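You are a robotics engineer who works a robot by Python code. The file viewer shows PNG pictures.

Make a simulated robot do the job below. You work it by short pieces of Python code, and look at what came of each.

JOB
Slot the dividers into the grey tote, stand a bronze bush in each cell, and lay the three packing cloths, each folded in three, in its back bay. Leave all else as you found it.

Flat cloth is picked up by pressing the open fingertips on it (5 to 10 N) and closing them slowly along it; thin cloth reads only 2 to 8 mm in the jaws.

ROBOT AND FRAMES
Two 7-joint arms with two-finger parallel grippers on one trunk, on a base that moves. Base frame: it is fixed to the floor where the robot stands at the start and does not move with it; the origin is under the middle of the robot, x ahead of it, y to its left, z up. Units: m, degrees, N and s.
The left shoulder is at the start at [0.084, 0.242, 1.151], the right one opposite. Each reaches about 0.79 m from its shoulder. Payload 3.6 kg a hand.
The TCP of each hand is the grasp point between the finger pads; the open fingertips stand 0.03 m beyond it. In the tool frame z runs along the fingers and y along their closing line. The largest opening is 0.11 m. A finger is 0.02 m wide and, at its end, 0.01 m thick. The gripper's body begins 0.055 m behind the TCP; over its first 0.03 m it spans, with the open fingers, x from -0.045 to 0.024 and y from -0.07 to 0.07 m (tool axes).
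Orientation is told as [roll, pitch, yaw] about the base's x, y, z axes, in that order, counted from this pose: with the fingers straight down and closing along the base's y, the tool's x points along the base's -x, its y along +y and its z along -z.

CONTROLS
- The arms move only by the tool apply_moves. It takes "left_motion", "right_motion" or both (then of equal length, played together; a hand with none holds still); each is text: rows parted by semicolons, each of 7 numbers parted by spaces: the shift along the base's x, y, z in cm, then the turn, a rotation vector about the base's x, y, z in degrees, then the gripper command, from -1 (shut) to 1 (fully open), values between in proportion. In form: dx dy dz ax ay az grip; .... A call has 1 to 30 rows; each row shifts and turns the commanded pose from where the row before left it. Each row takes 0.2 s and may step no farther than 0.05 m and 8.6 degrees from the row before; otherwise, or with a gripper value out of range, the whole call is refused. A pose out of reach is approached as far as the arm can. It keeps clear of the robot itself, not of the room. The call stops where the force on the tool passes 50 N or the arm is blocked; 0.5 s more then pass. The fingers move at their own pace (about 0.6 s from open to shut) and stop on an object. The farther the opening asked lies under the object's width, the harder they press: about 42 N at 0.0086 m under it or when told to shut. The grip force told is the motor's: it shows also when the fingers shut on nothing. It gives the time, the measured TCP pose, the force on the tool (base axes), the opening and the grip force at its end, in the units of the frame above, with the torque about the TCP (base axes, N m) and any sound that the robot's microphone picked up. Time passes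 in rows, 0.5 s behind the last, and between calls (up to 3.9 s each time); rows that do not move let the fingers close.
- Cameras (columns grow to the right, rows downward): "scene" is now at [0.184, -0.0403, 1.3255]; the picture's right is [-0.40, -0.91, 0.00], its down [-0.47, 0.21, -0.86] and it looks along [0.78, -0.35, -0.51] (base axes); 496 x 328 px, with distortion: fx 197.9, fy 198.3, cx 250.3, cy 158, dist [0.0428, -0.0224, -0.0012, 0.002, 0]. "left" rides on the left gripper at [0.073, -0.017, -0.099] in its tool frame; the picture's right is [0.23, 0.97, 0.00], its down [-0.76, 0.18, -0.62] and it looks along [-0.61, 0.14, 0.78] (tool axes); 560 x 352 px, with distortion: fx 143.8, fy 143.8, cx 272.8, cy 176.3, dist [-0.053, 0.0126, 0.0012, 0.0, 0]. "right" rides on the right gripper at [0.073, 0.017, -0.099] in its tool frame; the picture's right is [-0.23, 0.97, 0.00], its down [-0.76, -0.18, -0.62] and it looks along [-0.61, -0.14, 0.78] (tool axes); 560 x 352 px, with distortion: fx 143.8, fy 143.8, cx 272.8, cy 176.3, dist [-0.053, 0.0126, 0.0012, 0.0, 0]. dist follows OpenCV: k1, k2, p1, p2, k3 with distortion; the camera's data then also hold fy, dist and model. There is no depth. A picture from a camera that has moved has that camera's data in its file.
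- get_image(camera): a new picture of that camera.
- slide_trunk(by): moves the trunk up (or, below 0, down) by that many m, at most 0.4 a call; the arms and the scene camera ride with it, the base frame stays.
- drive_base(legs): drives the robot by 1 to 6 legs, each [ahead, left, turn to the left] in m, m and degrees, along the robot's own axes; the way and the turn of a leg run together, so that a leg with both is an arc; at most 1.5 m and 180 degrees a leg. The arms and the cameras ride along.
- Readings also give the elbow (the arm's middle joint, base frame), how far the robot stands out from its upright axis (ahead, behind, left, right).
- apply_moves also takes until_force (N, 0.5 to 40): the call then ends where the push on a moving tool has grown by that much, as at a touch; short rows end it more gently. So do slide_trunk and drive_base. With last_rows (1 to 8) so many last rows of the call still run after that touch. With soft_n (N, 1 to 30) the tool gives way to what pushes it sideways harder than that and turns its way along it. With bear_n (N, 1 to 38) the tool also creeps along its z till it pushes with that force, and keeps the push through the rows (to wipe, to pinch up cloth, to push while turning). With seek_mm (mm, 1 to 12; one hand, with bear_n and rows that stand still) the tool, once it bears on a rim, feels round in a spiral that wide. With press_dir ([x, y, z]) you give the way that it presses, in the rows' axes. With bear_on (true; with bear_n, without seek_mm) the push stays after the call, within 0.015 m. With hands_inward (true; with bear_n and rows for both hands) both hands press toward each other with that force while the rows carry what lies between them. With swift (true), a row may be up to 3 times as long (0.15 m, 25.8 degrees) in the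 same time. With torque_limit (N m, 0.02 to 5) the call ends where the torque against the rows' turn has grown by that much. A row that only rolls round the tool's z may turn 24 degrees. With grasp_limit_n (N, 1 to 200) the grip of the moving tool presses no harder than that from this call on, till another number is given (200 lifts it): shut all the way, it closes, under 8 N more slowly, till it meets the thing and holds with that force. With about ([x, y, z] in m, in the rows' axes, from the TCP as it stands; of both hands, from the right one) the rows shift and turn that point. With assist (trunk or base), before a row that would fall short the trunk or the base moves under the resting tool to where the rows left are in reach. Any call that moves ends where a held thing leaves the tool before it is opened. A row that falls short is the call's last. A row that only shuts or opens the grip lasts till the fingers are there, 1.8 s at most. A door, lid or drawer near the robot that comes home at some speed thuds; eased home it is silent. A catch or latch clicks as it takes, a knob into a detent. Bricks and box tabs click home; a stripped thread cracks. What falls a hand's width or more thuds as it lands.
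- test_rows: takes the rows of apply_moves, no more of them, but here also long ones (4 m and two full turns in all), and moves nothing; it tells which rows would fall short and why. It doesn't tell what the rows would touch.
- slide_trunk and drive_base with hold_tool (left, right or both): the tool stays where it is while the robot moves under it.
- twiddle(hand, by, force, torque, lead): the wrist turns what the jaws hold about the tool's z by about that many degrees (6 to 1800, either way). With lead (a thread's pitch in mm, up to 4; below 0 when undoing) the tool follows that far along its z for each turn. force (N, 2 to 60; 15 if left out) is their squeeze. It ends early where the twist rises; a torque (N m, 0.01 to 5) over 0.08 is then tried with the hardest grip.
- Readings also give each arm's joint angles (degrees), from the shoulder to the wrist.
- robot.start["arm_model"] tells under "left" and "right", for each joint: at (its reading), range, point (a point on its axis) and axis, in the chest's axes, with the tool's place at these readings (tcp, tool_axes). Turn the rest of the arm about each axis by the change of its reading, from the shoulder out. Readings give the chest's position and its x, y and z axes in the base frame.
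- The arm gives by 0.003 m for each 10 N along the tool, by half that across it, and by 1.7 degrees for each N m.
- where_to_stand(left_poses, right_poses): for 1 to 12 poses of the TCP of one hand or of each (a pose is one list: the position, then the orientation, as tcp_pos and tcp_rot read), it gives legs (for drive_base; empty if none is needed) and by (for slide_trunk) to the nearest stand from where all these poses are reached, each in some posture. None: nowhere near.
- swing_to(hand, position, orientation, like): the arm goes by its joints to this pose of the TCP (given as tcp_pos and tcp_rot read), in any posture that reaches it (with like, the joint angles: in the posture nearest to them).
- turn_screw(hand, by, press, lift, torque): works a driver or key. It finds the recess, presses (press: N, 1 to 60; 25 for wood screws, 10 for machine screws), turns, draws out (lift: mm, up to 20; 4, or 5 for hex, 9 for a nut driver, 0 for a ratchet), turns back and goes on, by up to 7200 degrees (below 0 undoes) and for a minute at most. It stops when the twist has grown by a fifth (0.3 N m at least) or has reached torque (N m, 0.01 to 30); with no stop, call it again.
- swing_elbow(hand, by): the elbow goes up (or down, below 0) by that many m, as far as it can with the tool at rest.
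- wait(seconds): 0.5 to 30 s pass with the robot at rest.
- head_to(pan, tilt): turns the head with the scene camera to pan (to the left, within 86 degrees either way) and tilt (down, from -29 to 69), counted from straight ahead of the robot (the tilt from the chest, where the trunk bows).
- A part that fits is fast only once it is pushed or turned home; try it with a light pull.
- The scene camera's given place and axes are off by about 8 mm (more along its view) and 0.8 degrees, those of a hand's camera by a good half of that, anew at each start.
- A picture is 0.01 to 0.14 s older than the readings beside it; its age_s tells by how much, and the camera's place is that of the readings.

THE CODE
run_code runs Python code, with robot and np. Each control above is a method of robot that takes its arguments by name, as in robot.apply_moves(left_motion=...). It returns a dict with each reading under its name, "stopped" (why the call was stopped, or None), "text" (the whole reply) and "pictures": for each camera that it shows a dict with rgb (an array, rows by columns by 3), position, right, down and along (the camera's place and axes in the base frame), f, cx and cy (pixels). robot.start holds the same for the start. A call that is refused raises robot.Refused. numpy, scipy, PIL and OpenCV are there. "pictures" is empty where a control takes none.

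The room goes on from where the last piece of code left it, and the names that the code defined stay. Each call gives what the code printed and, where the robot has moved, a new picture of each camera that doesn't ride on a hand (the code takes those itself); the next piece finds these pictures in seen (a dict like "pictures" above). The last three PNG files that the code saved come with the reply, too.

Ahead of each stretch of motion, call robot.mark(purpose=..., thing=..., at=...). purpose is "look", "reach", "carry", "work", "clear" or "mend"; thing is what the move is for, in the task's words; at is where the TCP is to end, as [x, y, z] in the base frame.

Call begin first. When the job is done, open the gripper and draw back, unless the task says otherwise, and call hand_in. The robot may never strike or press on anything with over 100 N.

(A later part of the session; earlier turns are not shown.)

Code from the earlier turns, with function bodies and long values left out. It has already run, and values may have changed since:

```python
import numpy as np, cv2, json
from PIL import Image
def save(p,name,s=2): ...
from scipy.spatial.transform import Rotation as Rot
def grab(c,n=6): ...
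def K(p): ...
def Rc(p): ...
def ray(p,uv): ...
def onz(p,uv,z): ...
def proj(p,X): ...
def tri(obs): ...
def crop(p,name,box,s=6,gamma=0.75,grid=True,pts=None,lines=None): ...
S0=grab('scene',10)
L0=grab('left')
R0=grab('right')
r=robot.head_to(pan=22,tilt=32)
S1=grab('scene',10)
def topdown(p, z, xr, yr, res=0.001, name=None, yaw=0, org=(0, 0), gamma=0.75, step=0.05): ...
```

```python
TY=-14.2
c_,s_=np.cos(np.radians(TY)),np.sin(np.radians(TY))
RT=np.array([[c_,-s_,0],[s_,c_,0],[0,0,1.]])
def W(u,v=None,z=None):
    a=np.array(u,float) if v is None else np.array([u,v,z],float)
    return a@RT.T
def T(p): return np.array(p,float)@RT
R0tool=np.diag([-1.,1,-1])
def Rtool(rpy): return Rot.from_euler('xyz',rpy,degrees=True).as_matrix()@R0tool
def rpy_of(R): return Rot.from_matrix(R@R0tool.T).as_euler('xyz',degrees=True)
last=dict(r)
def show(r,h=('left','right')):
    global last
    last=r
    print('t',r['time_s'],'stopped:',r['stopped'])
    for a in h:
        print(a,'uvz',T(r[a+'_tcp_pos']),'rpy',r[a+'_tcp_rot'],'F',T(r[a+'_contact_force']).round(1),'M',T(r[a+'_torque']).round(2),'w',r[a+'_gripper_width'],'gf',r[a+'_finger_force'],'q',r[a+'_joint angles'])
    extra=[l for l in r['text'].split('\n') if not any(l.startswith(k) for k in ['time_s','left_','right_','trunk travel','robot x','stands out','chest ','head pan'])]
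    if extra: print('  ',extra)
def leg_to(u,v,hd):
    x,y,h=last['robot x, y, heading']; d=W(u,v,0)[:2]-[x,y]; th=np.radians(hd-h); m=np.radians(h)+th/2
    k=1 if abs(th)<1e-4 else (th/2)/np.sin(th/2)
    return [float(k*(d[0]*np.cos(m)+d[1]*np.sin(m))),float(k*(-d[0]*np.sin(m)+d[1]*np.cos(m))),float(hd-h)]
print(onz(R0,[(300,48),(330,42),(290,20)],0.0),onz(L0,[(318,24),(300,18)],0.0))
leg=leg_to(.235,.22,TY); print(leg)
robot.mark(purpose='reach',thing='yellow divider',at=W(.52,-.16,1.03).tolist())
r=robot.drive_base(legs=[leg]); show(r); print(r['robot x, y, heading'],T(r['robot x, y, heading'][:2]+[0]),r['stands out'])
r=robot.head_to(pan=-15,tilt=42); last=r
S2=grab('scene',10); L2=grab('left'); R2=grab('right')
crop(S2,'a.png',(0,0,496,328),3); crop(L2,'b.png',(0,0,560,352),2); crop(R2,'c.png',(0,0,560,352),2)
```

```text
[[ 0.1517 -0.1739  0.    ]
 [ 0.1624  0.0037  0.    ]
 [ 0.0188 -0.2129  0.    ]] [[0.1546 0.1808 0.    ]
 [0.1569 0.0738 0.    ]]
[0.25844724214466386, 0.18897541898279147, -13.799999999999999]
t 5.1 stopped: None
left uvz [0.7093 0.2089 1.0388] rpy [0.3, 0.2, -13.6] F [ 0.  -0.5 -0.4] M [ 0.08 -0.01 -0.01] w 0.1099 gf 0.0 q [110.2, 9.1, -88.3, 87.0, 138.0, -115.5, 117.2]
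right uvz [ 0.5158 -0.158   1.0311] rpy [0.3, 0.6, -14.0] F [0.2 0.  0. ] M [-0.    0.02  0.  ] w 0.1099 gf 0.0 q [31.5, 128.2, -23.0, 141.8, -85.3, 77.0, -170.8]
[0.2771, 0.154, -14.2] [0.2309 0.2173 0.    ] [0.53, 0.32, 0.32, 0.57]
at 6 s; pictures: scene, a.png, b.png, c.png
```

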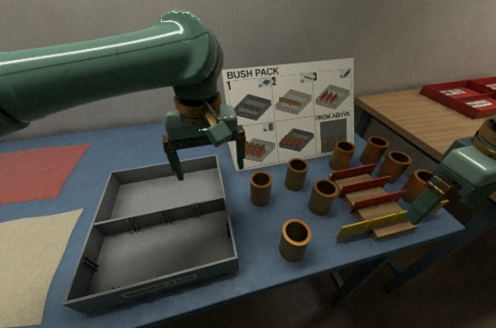

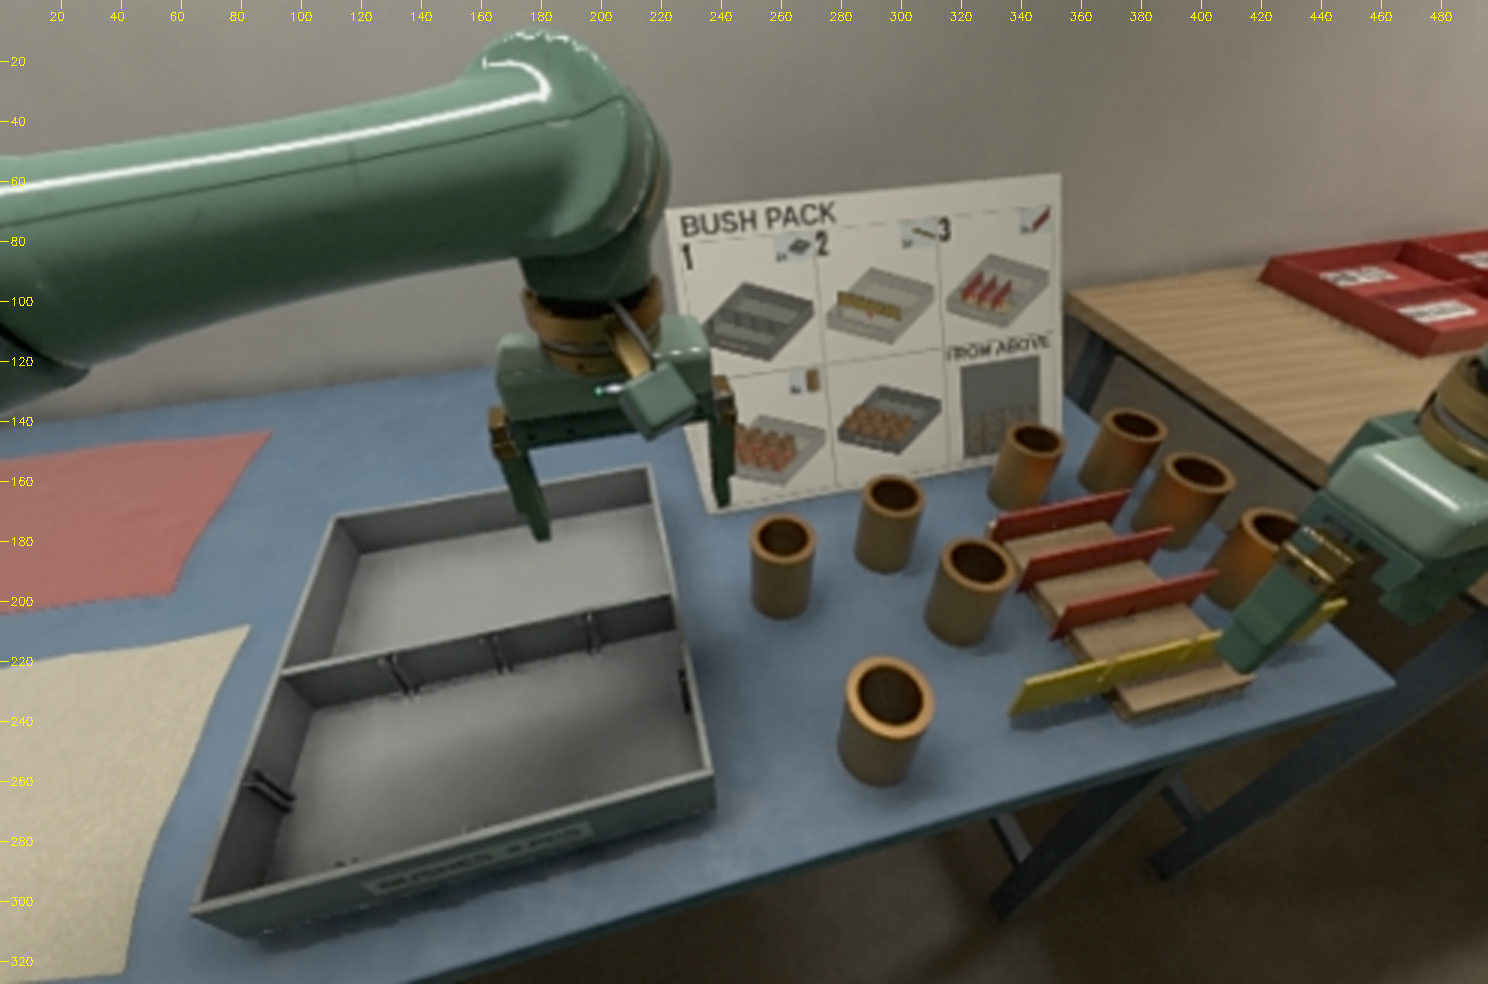

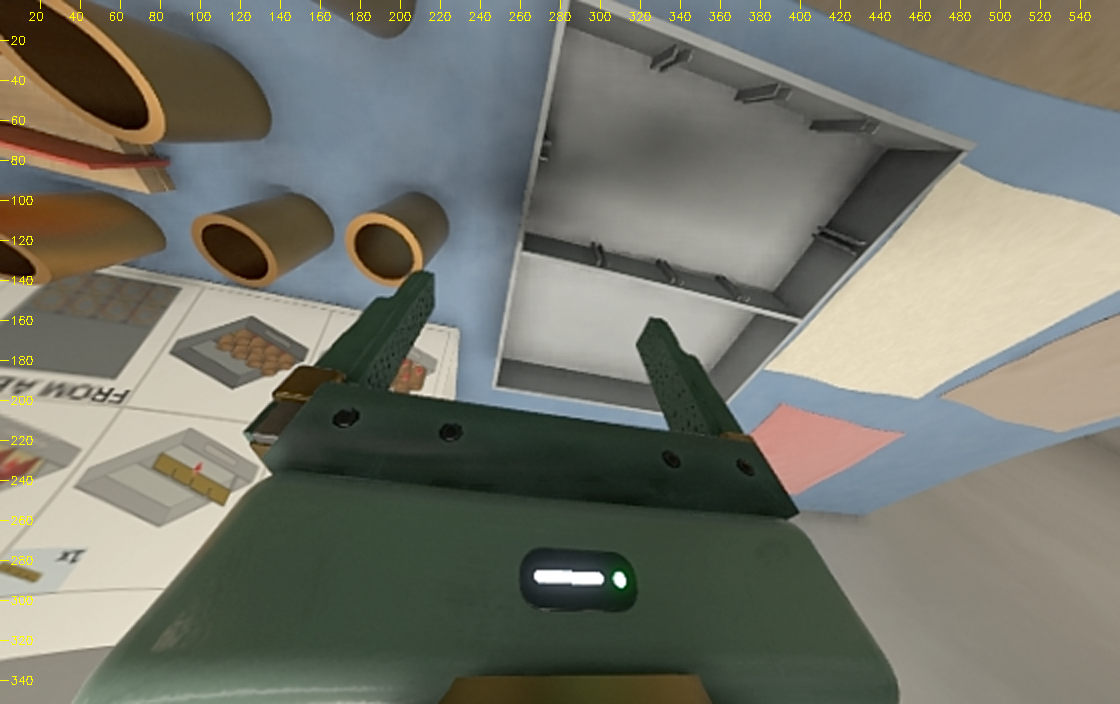

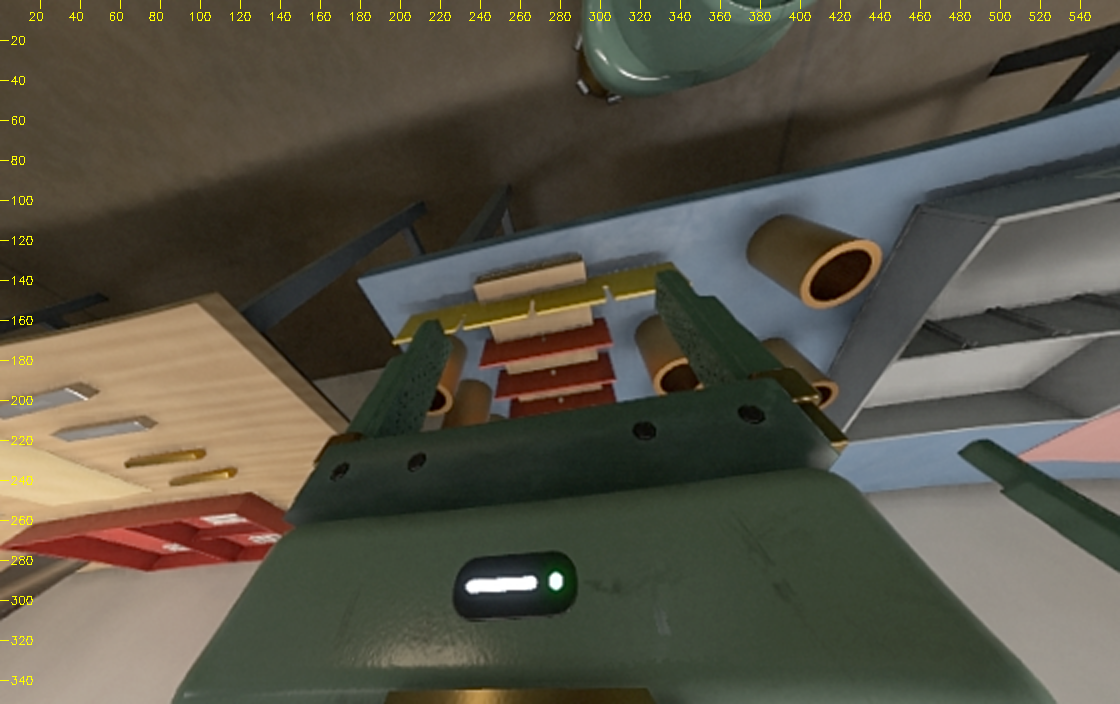

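```python
crop(L2,'a.png',(240,0,500,210),5,gamma=.7)
crop(S2,'b.png',(55,145,250,320),6,gamma=.65)
crop(R2,'c.png',(170,100,350,220),8,gamma=.7)
```

```text
at 6 s; pictures: a.png, b.png, c.png
```

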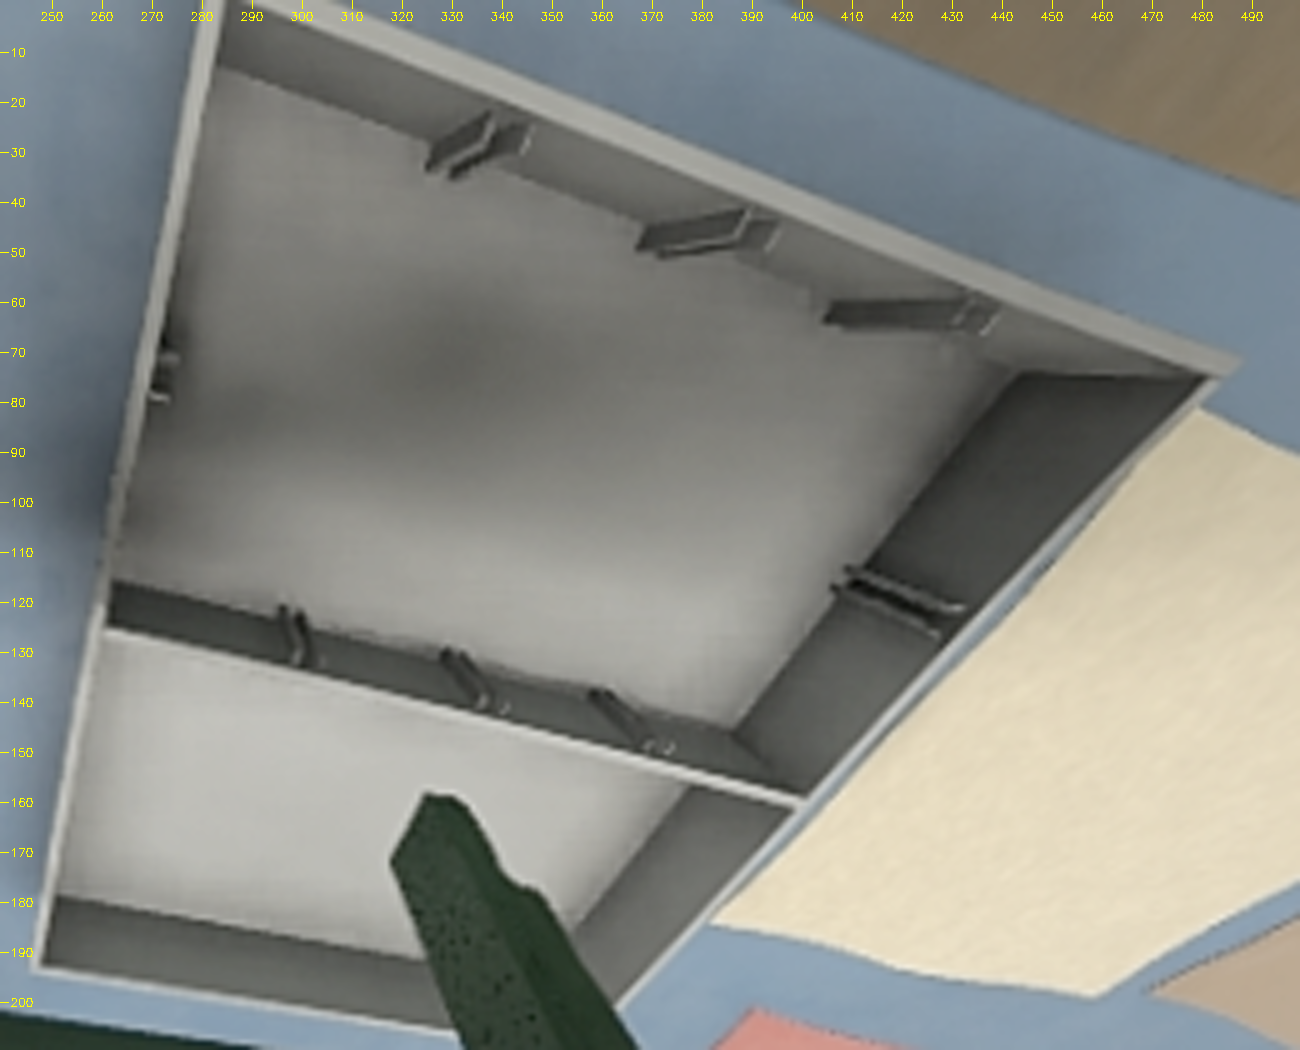

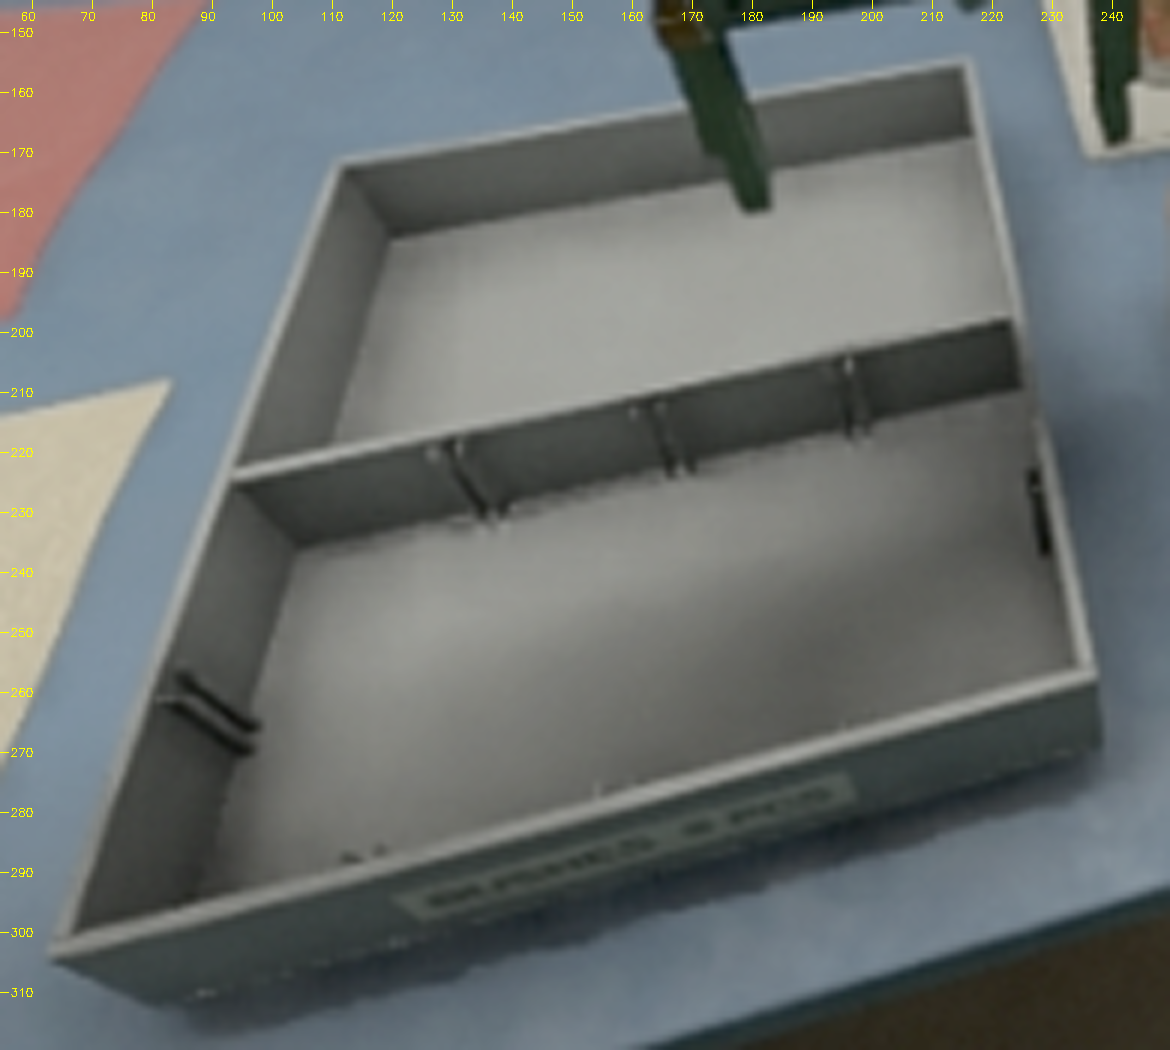

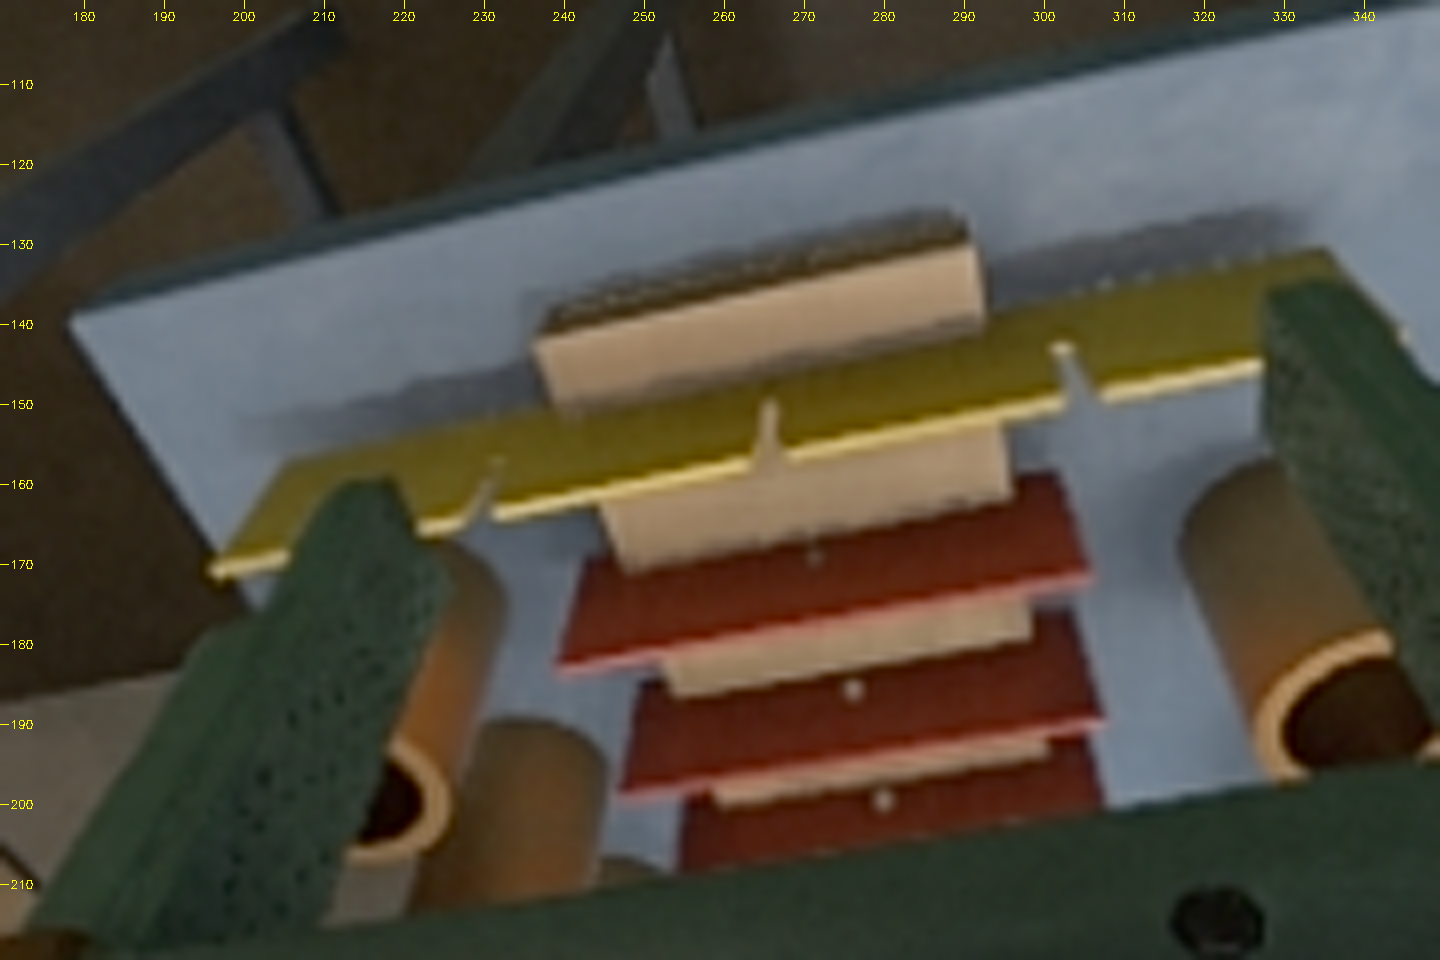

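```python
crop(S2,'a.png',(240,125,470,270),6,gamma=.7)
crop(R2,'b.png',(360,70,560,240),6,gamma=.7)
crop(L2,'c.png',(0,0,250,180),5,gamma=.7)
```

```text
at 6 s; pictures: a.png, b.png, c.png
```

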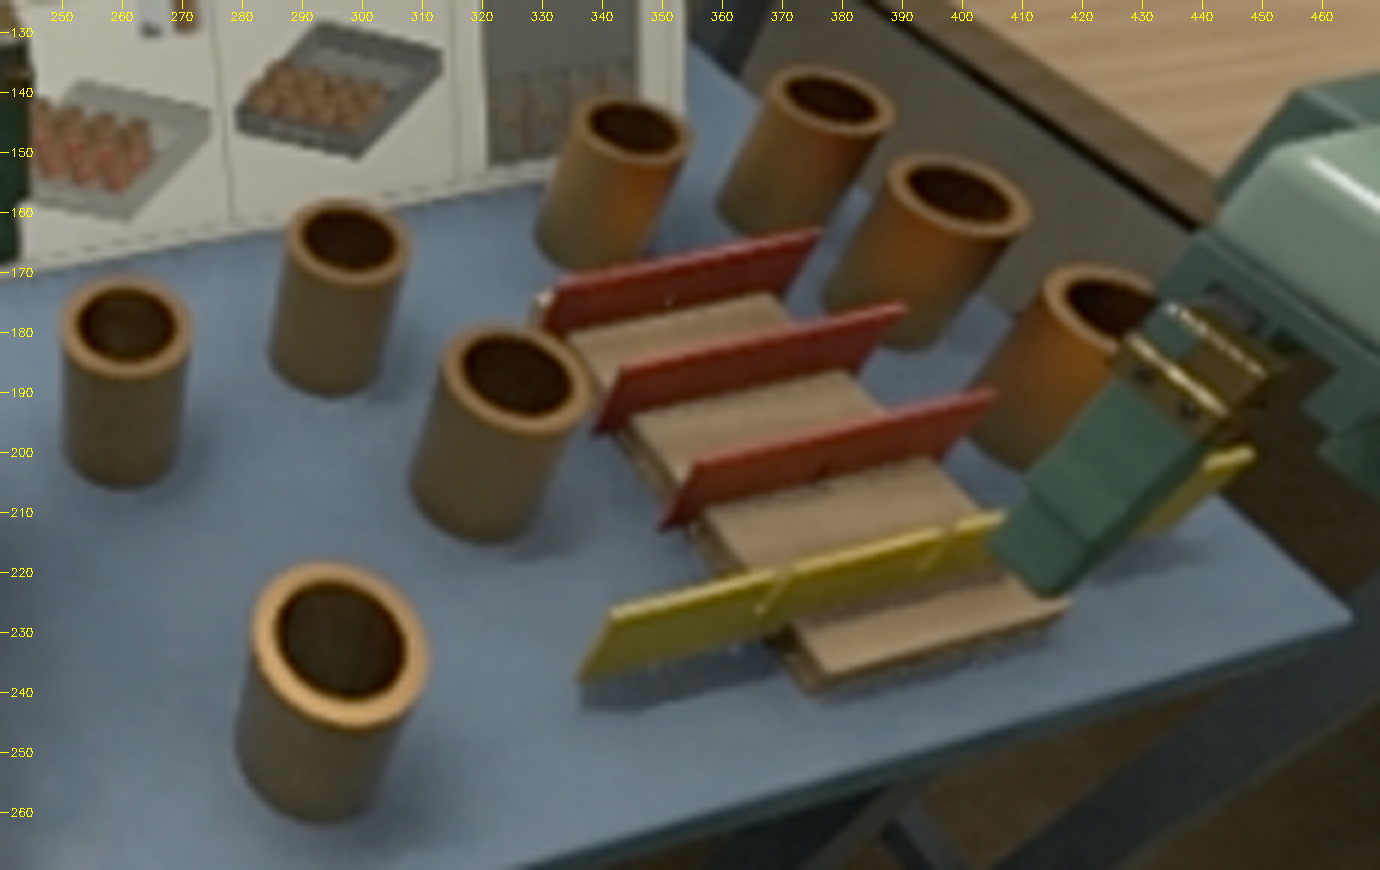

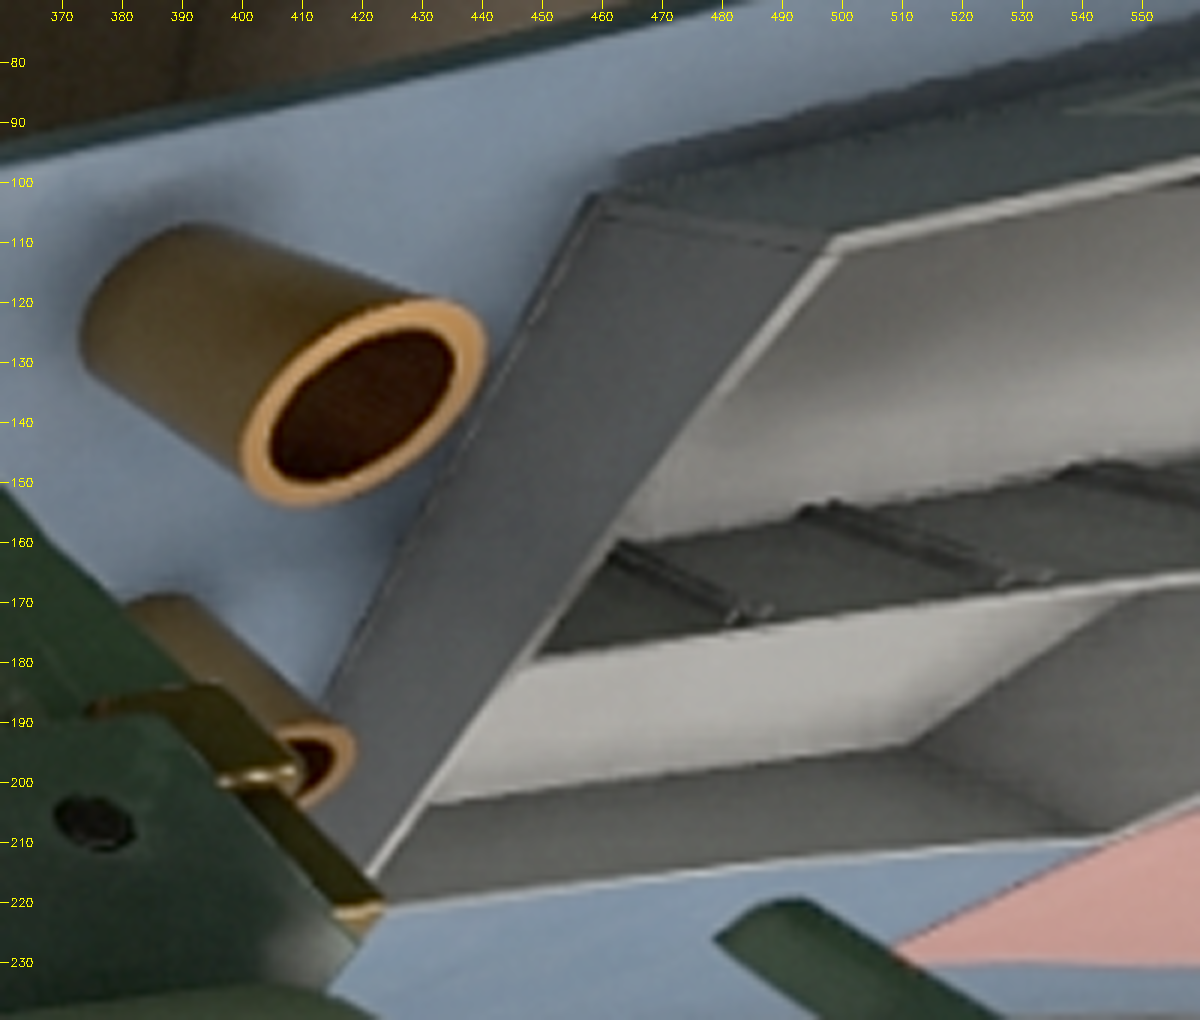

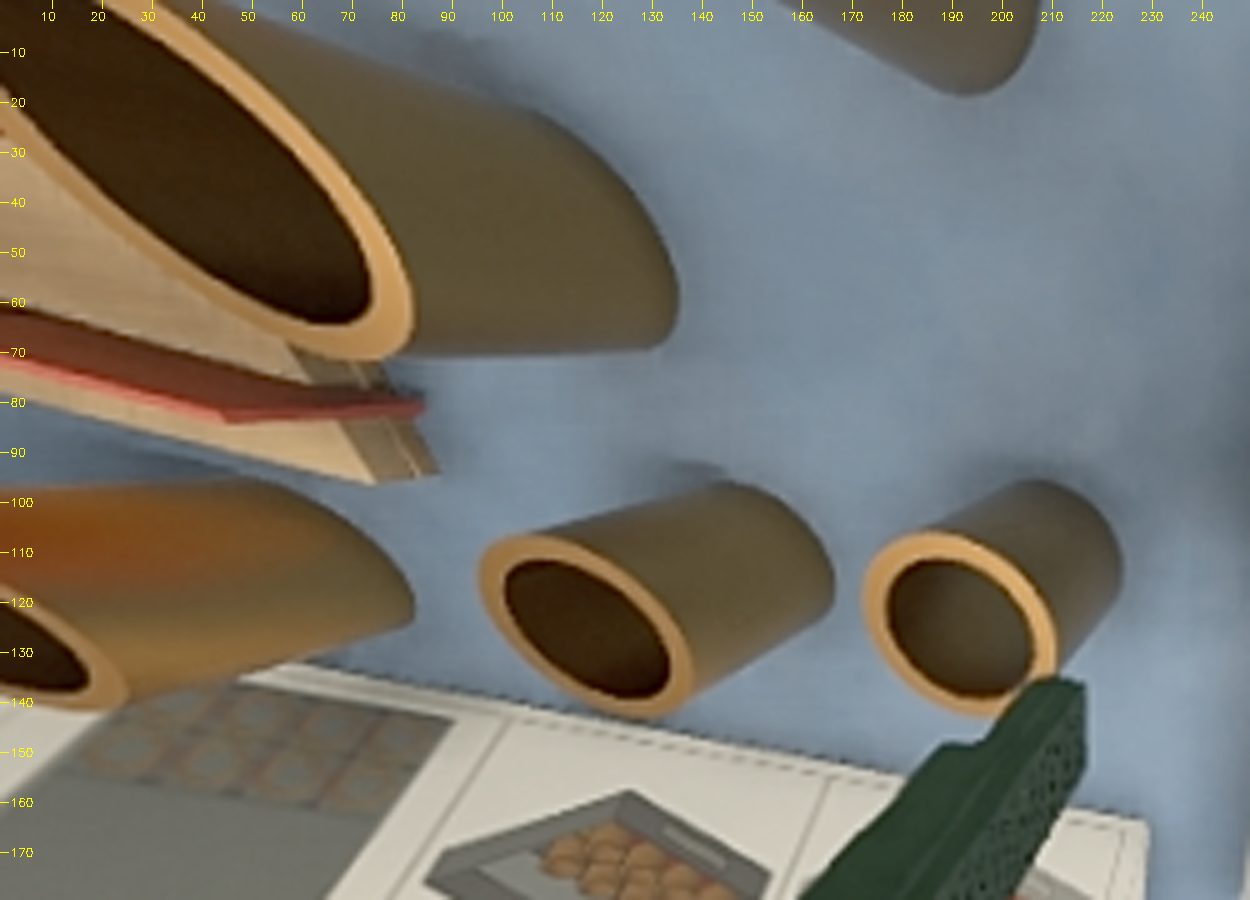

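```python
from scipy.optimize import least_squares
def C(box,s): return lambda X,Y:(box[0]+(X+.5)/s-.5,box[1]+(Y+.5)/s-.5)
VIEWS={'S0':(S0,'scene'),'S1':(S1,'scene'),'S2':(S2,'scene'),'L0':(L0,'left'),'L2':(L2,'left'),'R0':(R0,'right'),'R2':(R2,'right')}
par=dict(zt=.85,tu=.64,tv=.327,ty=0,hw=.138,hd=.07,bd=.15,wt=.004,ztop=.91,zfl=.854,pitch=.069,
  yu=.586,yv=-.19,yy=0,yl=.137,dtop=.895,dbot=.855,rl=.07,bz=.93,tcu=.524,tcv=-.37,
  r1u=.645,r1v=-.19,r1y=0,r2u=.70,r2v=-.19,r2y=0,r3u=.755,r3v=-.19,r3y=0)
for i,(u,v) in enumerate([(.58,.06),(.73,.09),(.76,-.02),(.68,-.07),(.8,-.2),(.82,-.3),(.73,-.32),(.65,-.33)],1): par['b%du'%i]=u; par['b%dv'%i]=v
def loc(u0,v0,y,a,b,z):
    y=np.radians(y); return np.array([u0+a*np.cos(y)-b*np.sin(y),v0+a*np.sin(y)+b*np.cos(y),z])
def pt(n,q):
    if n=='tc': return np.array([q['tcu'],q['tcv'],q['zt']])
    if n[0]=='b': return np.array([q[n+'u'],q[n+'v'],q['bz']])
    if n[0]=='y':  # ytL ybR yt1..3
        b={'L':q['yl'],'R':-q['yl'],'1':q['pitch'],'2':0,'3':-q['pitch']}[n[2]]
        return loc(q['yu'],q['yv'],q['yy'],0,b,q['dtop'] if n[1]=='t' else q['dbot'])
    if n[0]=='r':
        k=n[:2]; return loc(q[k+'u'],q[k+'v'],q[k+'y'],0,q['rl']*(1 if n[3]=='L' else -1),q['dtop'] if n[2]=='t' else q['dbot'])
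    if n[0]=='T': # T + o/i + t/f/g + F/M/N/B + L/R
        w=q['wt'] if n[1]=='o' else 0
        a={'F':-q['hd']-w,'M':q['hd'],'N':q['hd']+q['wt'],'B':q['hd']+q['wt']+q['bd']+w}[n[3]]
        b=(q['hw']+w)*(1 if n[4]=='L' else -1)
        return loc(q['tu'],q['tv'],q['ty'],a,b,{'t':q['ztop'],'f':q['zfl'],'g':q['zt']}[n[2]])
OBS=[]
def add(view,f,d,sig=.6):
    for n,xy in d.items(): OBS.append((view,n,np.array(f(*xy) if f else xy,float),sig))
add('L2',C((240,0),5),dict(TotFL=(1243,362),TitFL=(1205,376),TifFL=(1018,372),TotBR=(31,971),TitBR=(42,963),TitML=(806,798),TitMR=(106,625),TifML=(733,732)))
add('L2',C((0,0),5),dict(b2=(961,626),b3=(587,627)),1)
add('L2',C((0,0),5),dict(r3tL=(228,417),r3bL=(425,406)))
add('S2',C((55,145),6),dict(TotFL=(48,958),TotFR=(1098,678),TotBR=(970,59),TotBL=(335,160),TitFL=(75,935),TitFR=(1078,667),TitML=(235,482),TitMR=(1012,318),TifML=(297,548),TifBL=(388,240),TogFR=(1102,745)))
add('S2',C((240,125),6),dict(b1=(340,641),b2=(126,326),b3=(348,239),b4=(517,376),b5=(632,127),b6=(828,99),b7=(959,195),tc=(1353,617),ytL=(613,612),ybL=(579,683),ytR=(1253,453),yt1=(778,571),yt2=(948,527),r1tL=(694,463),r1tR=(997,394),r1bL=(662,527),r2tL=(625,372),r2tR=(906,307),r2bL=(594,434),r3tL=(556,289),r3tR=(820,231)))
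add('R2',C((170,100),8),dict(tc=(70,322),ytR=(210,572),ybR=(288,460),ybL=(1325,247),yt3=(478,520),yt2=(768,460),yt1=(1083,401),r1tR=(555,670),r1tL=(1094,577),r2tR=(618,797),r2tL=(1107,722)))
add('R2',C((360,70),6),dict(TotFR=(830,237),TogFR=(592,192),TifBL=(912,744),b1=(362,404)),.8)
add('S0',None,dict(tc=(360.2,229.2),ytL=(246.7,214),ybL=(247,227),ytR=(341.3,203),r1tL=(267.3,198.3),r1tR=(310.5,194.7),r2tL=(263.5,188.7),r2tR=(304.3,185),r3tL=(260.5,180),r3tR=(299,176.3),b1=(206.5,213),TotFR=(158.5,229),TotFL=(28.5,244.8),TotBL=(94,170.7)))
add('S0',C((180,140),7),dict(b3=(373,228),b4=(459,334),b5=(682,157),b6=(881,145),b7=(951,220),b8=(1046,320)))
add('L0',None,dict(ytL=(170.5,140.5),ybL=(183,129.5),r1tL=(129.5,146.7),r1tR=(16,109),r2tL=(132,166.5),r2tR=(36.5,137),r3tL=(133.5,182.5),r3tR=(51,159),b1=(224.3,170.3),b5=(89.5,197.5)))
add('R0',None,dict(tc=(244,175.5),TotFR=(454,206.5),TogFR=(437,191.5)),.8)
def corr(p,m,e=None):
    q=dict(p); R=Rc(p)
    R2_=Rot.from_rotvec(np.radians(m[3:])).as_matrix()@R
    pos=p['position']+R.T@(np.array(m[:3])*1e-3)
    if e is not None:
        pos=pos+np.array(e[:3])*1e-3; R2_=R2_@Rot.from_rotvec(np.radians(e[3:])).as_matrix()
    q['position']=pos; q['right'],q['down'],q['along']=R2_; return q
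MOUNT={c:np.zeros(6) for c in ['scene','left','right']}; VE={}
def BA(extra=None,verbose=True):
    global par
    keys=list(par); vs=list(VIEWS); cs=list(MOUNT)
    x0=np.r_[[par[k] for k in keys],np.concatenate([MOUNT[c] for c in cs]),np.concatenate([VE.get(v,np.zeros(6)) for v in vs])]
    n=len(keys); p0=x0[:n].copy()
    def unpack(x): return dict(zip(keys,x[:n])),{c:x[n+6*i:n+6*i+6] for i,c in enumerate(cs)},{v:x[n+18+6*i:n+24+6*i] for i,v in enumerate(vs)}
    def f(x):
        q,m,e=unpack(x); res=[]
        for v in vs:
            o=[a for a in OBS if a[0]==v]
            if o:
                cam=corr(VIEWS[v][0],m[VIEWS[v][1]],e[v])
                res.append(((proj(cam,W([pt(a[1],q) for a in o]))-np.array([a[2] for a in o]))/np.array([a[3] for a in o])[:,None]).ravel())
        for c in cs: res.append(m[c]/(np.array([5,5,7,.5,.5,.5]) if c=='scene' else np.array([3,3,3,.3,.3,.3])))
        for v in vs: res.append(e[v]/(np.array([1,1,.7,.1,.1,.1]) if VIEWS[v][1]=='scene' else np.array([2,2,2,.25,.25,.25])))
        res.append((x[:n]-p0)/np.array([20 if k[-1]=='y' else .2 for k in keys]))
        if extra: res.append(extra(q,m,e))
        return np.concatenate(res)
    s=least_squares(f,x0,loss='soft_l1',f_scale=2,x_scale='jac')
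    q,m,e=unpack(s.x); par=q; MOUNT.update(m); VE.update(e)
    if verbose:
        print({k:round(float(v),4) for k,v in q.items()}); print(m)
        for v in vs:
            cam=corr(VIEWS[v][0],m[VIEWS[v][1]],e[v]); o=[a for a in OBS if a[0]==v]
            print(v,e[v].round(2),[(a[1],(proj(cam,W(pt(a[1],q)))[0]-a[2]).round(1).tolist()) for a in o if np.abs(proj(cam,W(pt(a[1],q)))[0]-a[2]).max()>1.0])
BA()
```

```text
{'zt': 0.8472, 'tu': 0.6464, 'tv': 0.333, 'ty': -0.2269, 'hw': 0.1425, 'hd': 0.0711, 'bd': 0.1581, 'wt': 0.0048, 'ztop': 0.9018, 'zfl': 0.8509, 'pitch': 0.0714, 'yu': 0.574, 'yv': -0.1837, 'yy': -0.2639, 'yl': 0.1403, 'dtop': 0.9054, 'dbot': 0.8571, 'rl': 0.0699, 'bz': 0.9273, 'tcu': 0.5229, 'tcv': -0.3652, 'r1u': 0.6238, 'r1v': -0.1836, 'r1y': -0.2741, 'r2u': 0.6731, 'r2v': -0.1838, 'r2y': -0.1239, 'r3u': 0.7236, 'r3v': -0.1836, 'r3y': -0.0536, 'b1u': 0.5784, 'b1v': 0.0626, 'b2u': 0.7305, 'b2v': 0.0901, 'b3u': 0.7547, 'b3v': -0.0228, 'b4u': 0.6653, 'b4v': -0.0531, 'b5u': 0.793, 'b5v': -0.193, 'b6u': 0.7883, 'b6v': -0.3006, 'b7u': 0.7117, 'b7v': -0.3058, 'b8u': 0.6322, 'b8v': -0.3129}
{'scene': array([-4.2545,  6.0175,  1.1704, -0.1637,  0.1807,  0.0037]), 'left': array([-0.4312, -1.3297, -2.6731,  0.386 ,  0.2562, -0.29  ]), 'right': array([-0.2244,  2.6702,  1.0117,  0.5174, -0.044 ,  0.1006])}
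S0 [-0.19 -0.04 -0.03 -0.   -0.   -0.01] [('r1tL', [-0.2, 1.2])]
S1 [ 0.  0. -0. -0. -0.  0.] []
S2 [ 0.17  0.22 -0.07  0.    0.01 -0.  ] []
L0 [-0.39 -0.74  1.04 -0.12  0.09  0.06] []
L2 [-0.58  0.43 -0.52  0.11  0.11  0.2 ] [('TifML', [-0.6, 1.1])]
R0 [ 0.88 -0.29  0.59  0.1   0.11 -0.02] []
R2 [ 0.2  -0.12 -0.27  0.02  0.16 -0.05] []
at 6 s; pictures: none, as the robot has not moved
```

```python
from scipy.spatial.transform import Slerp
GR={'left':1.,'right':1.}
def g_of(w): return float(np.clip(w/0.055-1,-1,1))
def Ry(yaw,tilt=None):
    # tool down, yaw counted in the table frame; tilt = rotation vector (deg) in the table frame
    R=Rtool([0,0,TY+yaw])
    if tilt is not None: R=Rot.from_rotvec(np.radians(W(tilt))).as_matrix()@R
    return R
def cur(h): return T(last[h+'_tcp_pos']),Rtool(last[h+'_tcp_rot'])
def plan(h,wps,vmax=.2,wmax=38,acc=.45,start=None):
    # wps: dicts p (table frame), R, g (grip), r (blend radius), v (speed on the way to it)
    p0,R0_=start[:2] if start else cur(h)
    P=[np.array(p0,float)];Rs=[R0_];G=[start[2] if start else GR[h]];B=[0];V=[vmax]
    for w in wps:
        P.append(np.array(w.get('p',P[-1]),float)); Rs.append(w.get('R',Rs[-1])); G.append(w.get('g',G[-1])); B.append(w.get('r',.04)); V.append(w.get('v',vmax))
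    n=len(P); P=np.array(P); sl=Slerp(range(n),Rot.from_matrix(np.array(Rs)))
    L=np.maximum(np.linalg.norm(np.diff(P,axis=0),axis=1),1e-6)
    s=np.linspace(0,n-1,(n-1)*200+1)
    X=np.stack([np.interp(s,range(n),P[:,k]) for k in range(3)],1)
    for i in range(1,n-1):
        if B[i]<=0: continue
        a=min(B[i]/L[i-1],.5 if i>1 else .9); b=min(B[i]/L[i],.5 if i<n-2 else .9)
        m=(s>=i-a)&(s<=i+b); t=np.where(s[m]<i,.5*(s[m]-(i-a))/a,.5+.5*(s[m]-i)/b)[:,None]
        X[m]=(1-t)**2*(P[i]+(P[i-1]-P[i])*a)+2*t*(1-t)*P[i]+t**2*(P[i]+(P[i+1]-P[i])*b)
    RR=sl(s); ds=np.linalg.norm(np.diff(X,axis=0),axis=1); da=np.degrees((RR[1:]*RR[:-1].inv()).magnitude())
    d=np.maximum(np.maximum(ds,da*vmax/wmax),1e-7)
    vl=np.array(V)[np.minimum(np.floor(s[:-1]+1e-9).astype(int)+1,n-1)]
    vl=np.minimum(vmax,vl*d/np.maximum(ds,1e-9))
    v=np.r_[0,np.minimum(vl[1:],vl[:-1]),0]
    for i in range(1,len(v)): v[i]=min(v[i],np.sqrt(v[i-1]**2+2*acc*d[i-1]))
    for i in range(len(v)-2,-1,-1): v[i]=min(v[i],np.sqrt(v[i+1]**2+2*acc*d[i]))
    t=np.r_[0,np.cumsum(2*d/np.maximum(v[1:]+v[:-1],1e-6))]
    def sample(N):
        tt=np.linspace(0,t[-1],N+1); ss=np.clip(np.interp(tt,t,s),0,n-1)
        XX=np.stack([np.interp(ss,s,X[:,k]) for k in range(3)],1); Rk=sl(ss)
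        return np.c_[W(np.diff(XX,axis=0))*100,np.degrees((Rk[1:]*Rk[:-1].inv()).as_rotvec()),np.interp(ss[1:],range(n),G)]
    return max(1,int(np.ceil(t[-1]/.2))),sample
def txt(rows): return '; '.join(' '.join('%.3f'%x for x in r) for r in rows)
def build(left=None,right=None,sync=False,hold=0,**kw):
    pl={h:plan(h,w,**kw) for h,w in (('left',left),('right',right)) if w}
    N=max(p[0] for p in pl.values()); out={}
    for h,(n,s) in pl.items():
        rows=s(N if sync else n)
        out[h]=np.vstack([rows]+[np.r_[np.zeros(6),rows[-1,6]]]*(N+hold-len(rows)))
    return out
def run(rows,quiet=False,**kw):
    N=len(next(iter(rows.values())))
    for i in range(0,N,30):
        r=robot.apply_moves(**{h+'_motion':txt(x[i:i+30]) for h,x in rows.items()},**kw)
        for h,x in rows.items(): GR[h]=float(x[i:i+30][-1,6])
        if r['stopped']: break
    global last; last=r
    if not quiet or r['stopped']: show(r,list(rows))
    return r
def go(left=None,right=None,sync=False,hold=0,opt={},quiet=False,**kw): return run(build(left,right,sync,hold,**kw),quiet,**opt)
def test(left=None,right=None,**kw):
    rows=build(left,right,**kw); print('rows',{h:len(x) for h,x in rows.items()})
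    print(robot.test_rows(**{h+'_motion':txt(x[:30]) for h,x in rows.items()})['text'])
def grip(h,g,n=1,**kw): return run({h:np.array([[0,0,0,0,0,0,g]]*n,float)},**kw)
def mark(purpose,thing,p): robot.mark(purpose=purpose,thing=thing,at=W(p).tolist())
print('rack top',T(tri([(corr(S2,MOUNT['scene']),C((240,125),6)(820,675)),(corr(R2,MOUNT['right']),(291.4,130.2))])[0]))
test(left=[dict(p=(.60,.57,1.03),R=Ry(0))],right=[dict(p=(.574,-.184,.985),R=Ry(-90),g=g_of(.03))])
test(right=[dict(p=(.574,-.184,.985),R=Ry(-90),g=g_of(.03)),dict(p=(.574,-.184,.913),r=0),dict(p=(.574,-.184,1.02)),dict(p=(.646,.333,1.02)),dict(p=(.646,.333,.91))],vmax=.24,acc=2,wmax=42)
```

```text
rack top [ 0.5505 -0.1286  0.8646]
rows {'left': 15, 'right': 15}
every row is in reach
rows {'right': 28}
right hand would fall short: row 22, 23, 24, 25, 26, 27, 28 (row 22: the arm would meet the other arm; short by 0.018 m and 0.0 degrees; another posture of the arm reaches the last pose; with assist the robot looks for a place from which the rows are in reach)
at 6 s; pictures: scene
```

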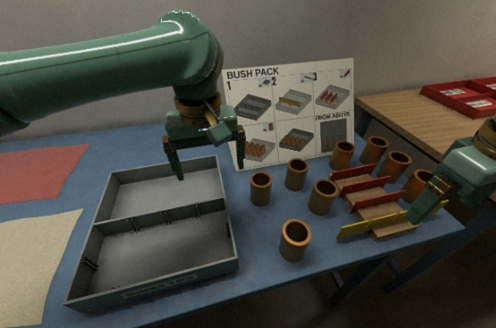

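```python
mark('reach','yellow divider',(.574,-.184,.965))
go(left=[dict(p=(.60,.57,1.03),R=Ry(0))],right=[dict(p=(.574,-.184,.99),R=Ry(-90),g=g_of(.03),r=.02),dict(p=(.574,-.184,.965))])
R3=grab('right'); L3=grab('left'); S3=grab('scene')
crop(R3,'a.png',(180,0,400,230),5); crop(L3,'b.png',(0,0,560,352),2); crop(S3,'c.png',(0,0,496,328),3)
```

```text
t 10.1 stopped: None
left uvz [0.6003 0.5699 1.0299] rpy [0.0, 0.1, -14.1] F [ 0.2 -0.5  0. ] M [0.05 0.03 0.  ] w 0.1099 gf 0.0 q [109.8, 80.4, -85.4, 128.4, 143.4, -124.2, 92.3]
right uvz [ 0.5739 -0.1836  0.9646] rpy [-0.1, 0.1, -104.4] F [-0.   0.1  0.1] M [-0.02 -0.01  0.  ] w 0.0287 gf 0.1 q [9.2, 119.3, -15.4, 130.7, -95.1, 69.9, -75.9]
   ["left joints allow a turn about the tool's z of: [290.0, -80.0]", "right joints allow a turn about the tool's z of: [250.0, -90.0]"]
at 10 s; pictures: scene, a.png, b.png, c.png
```

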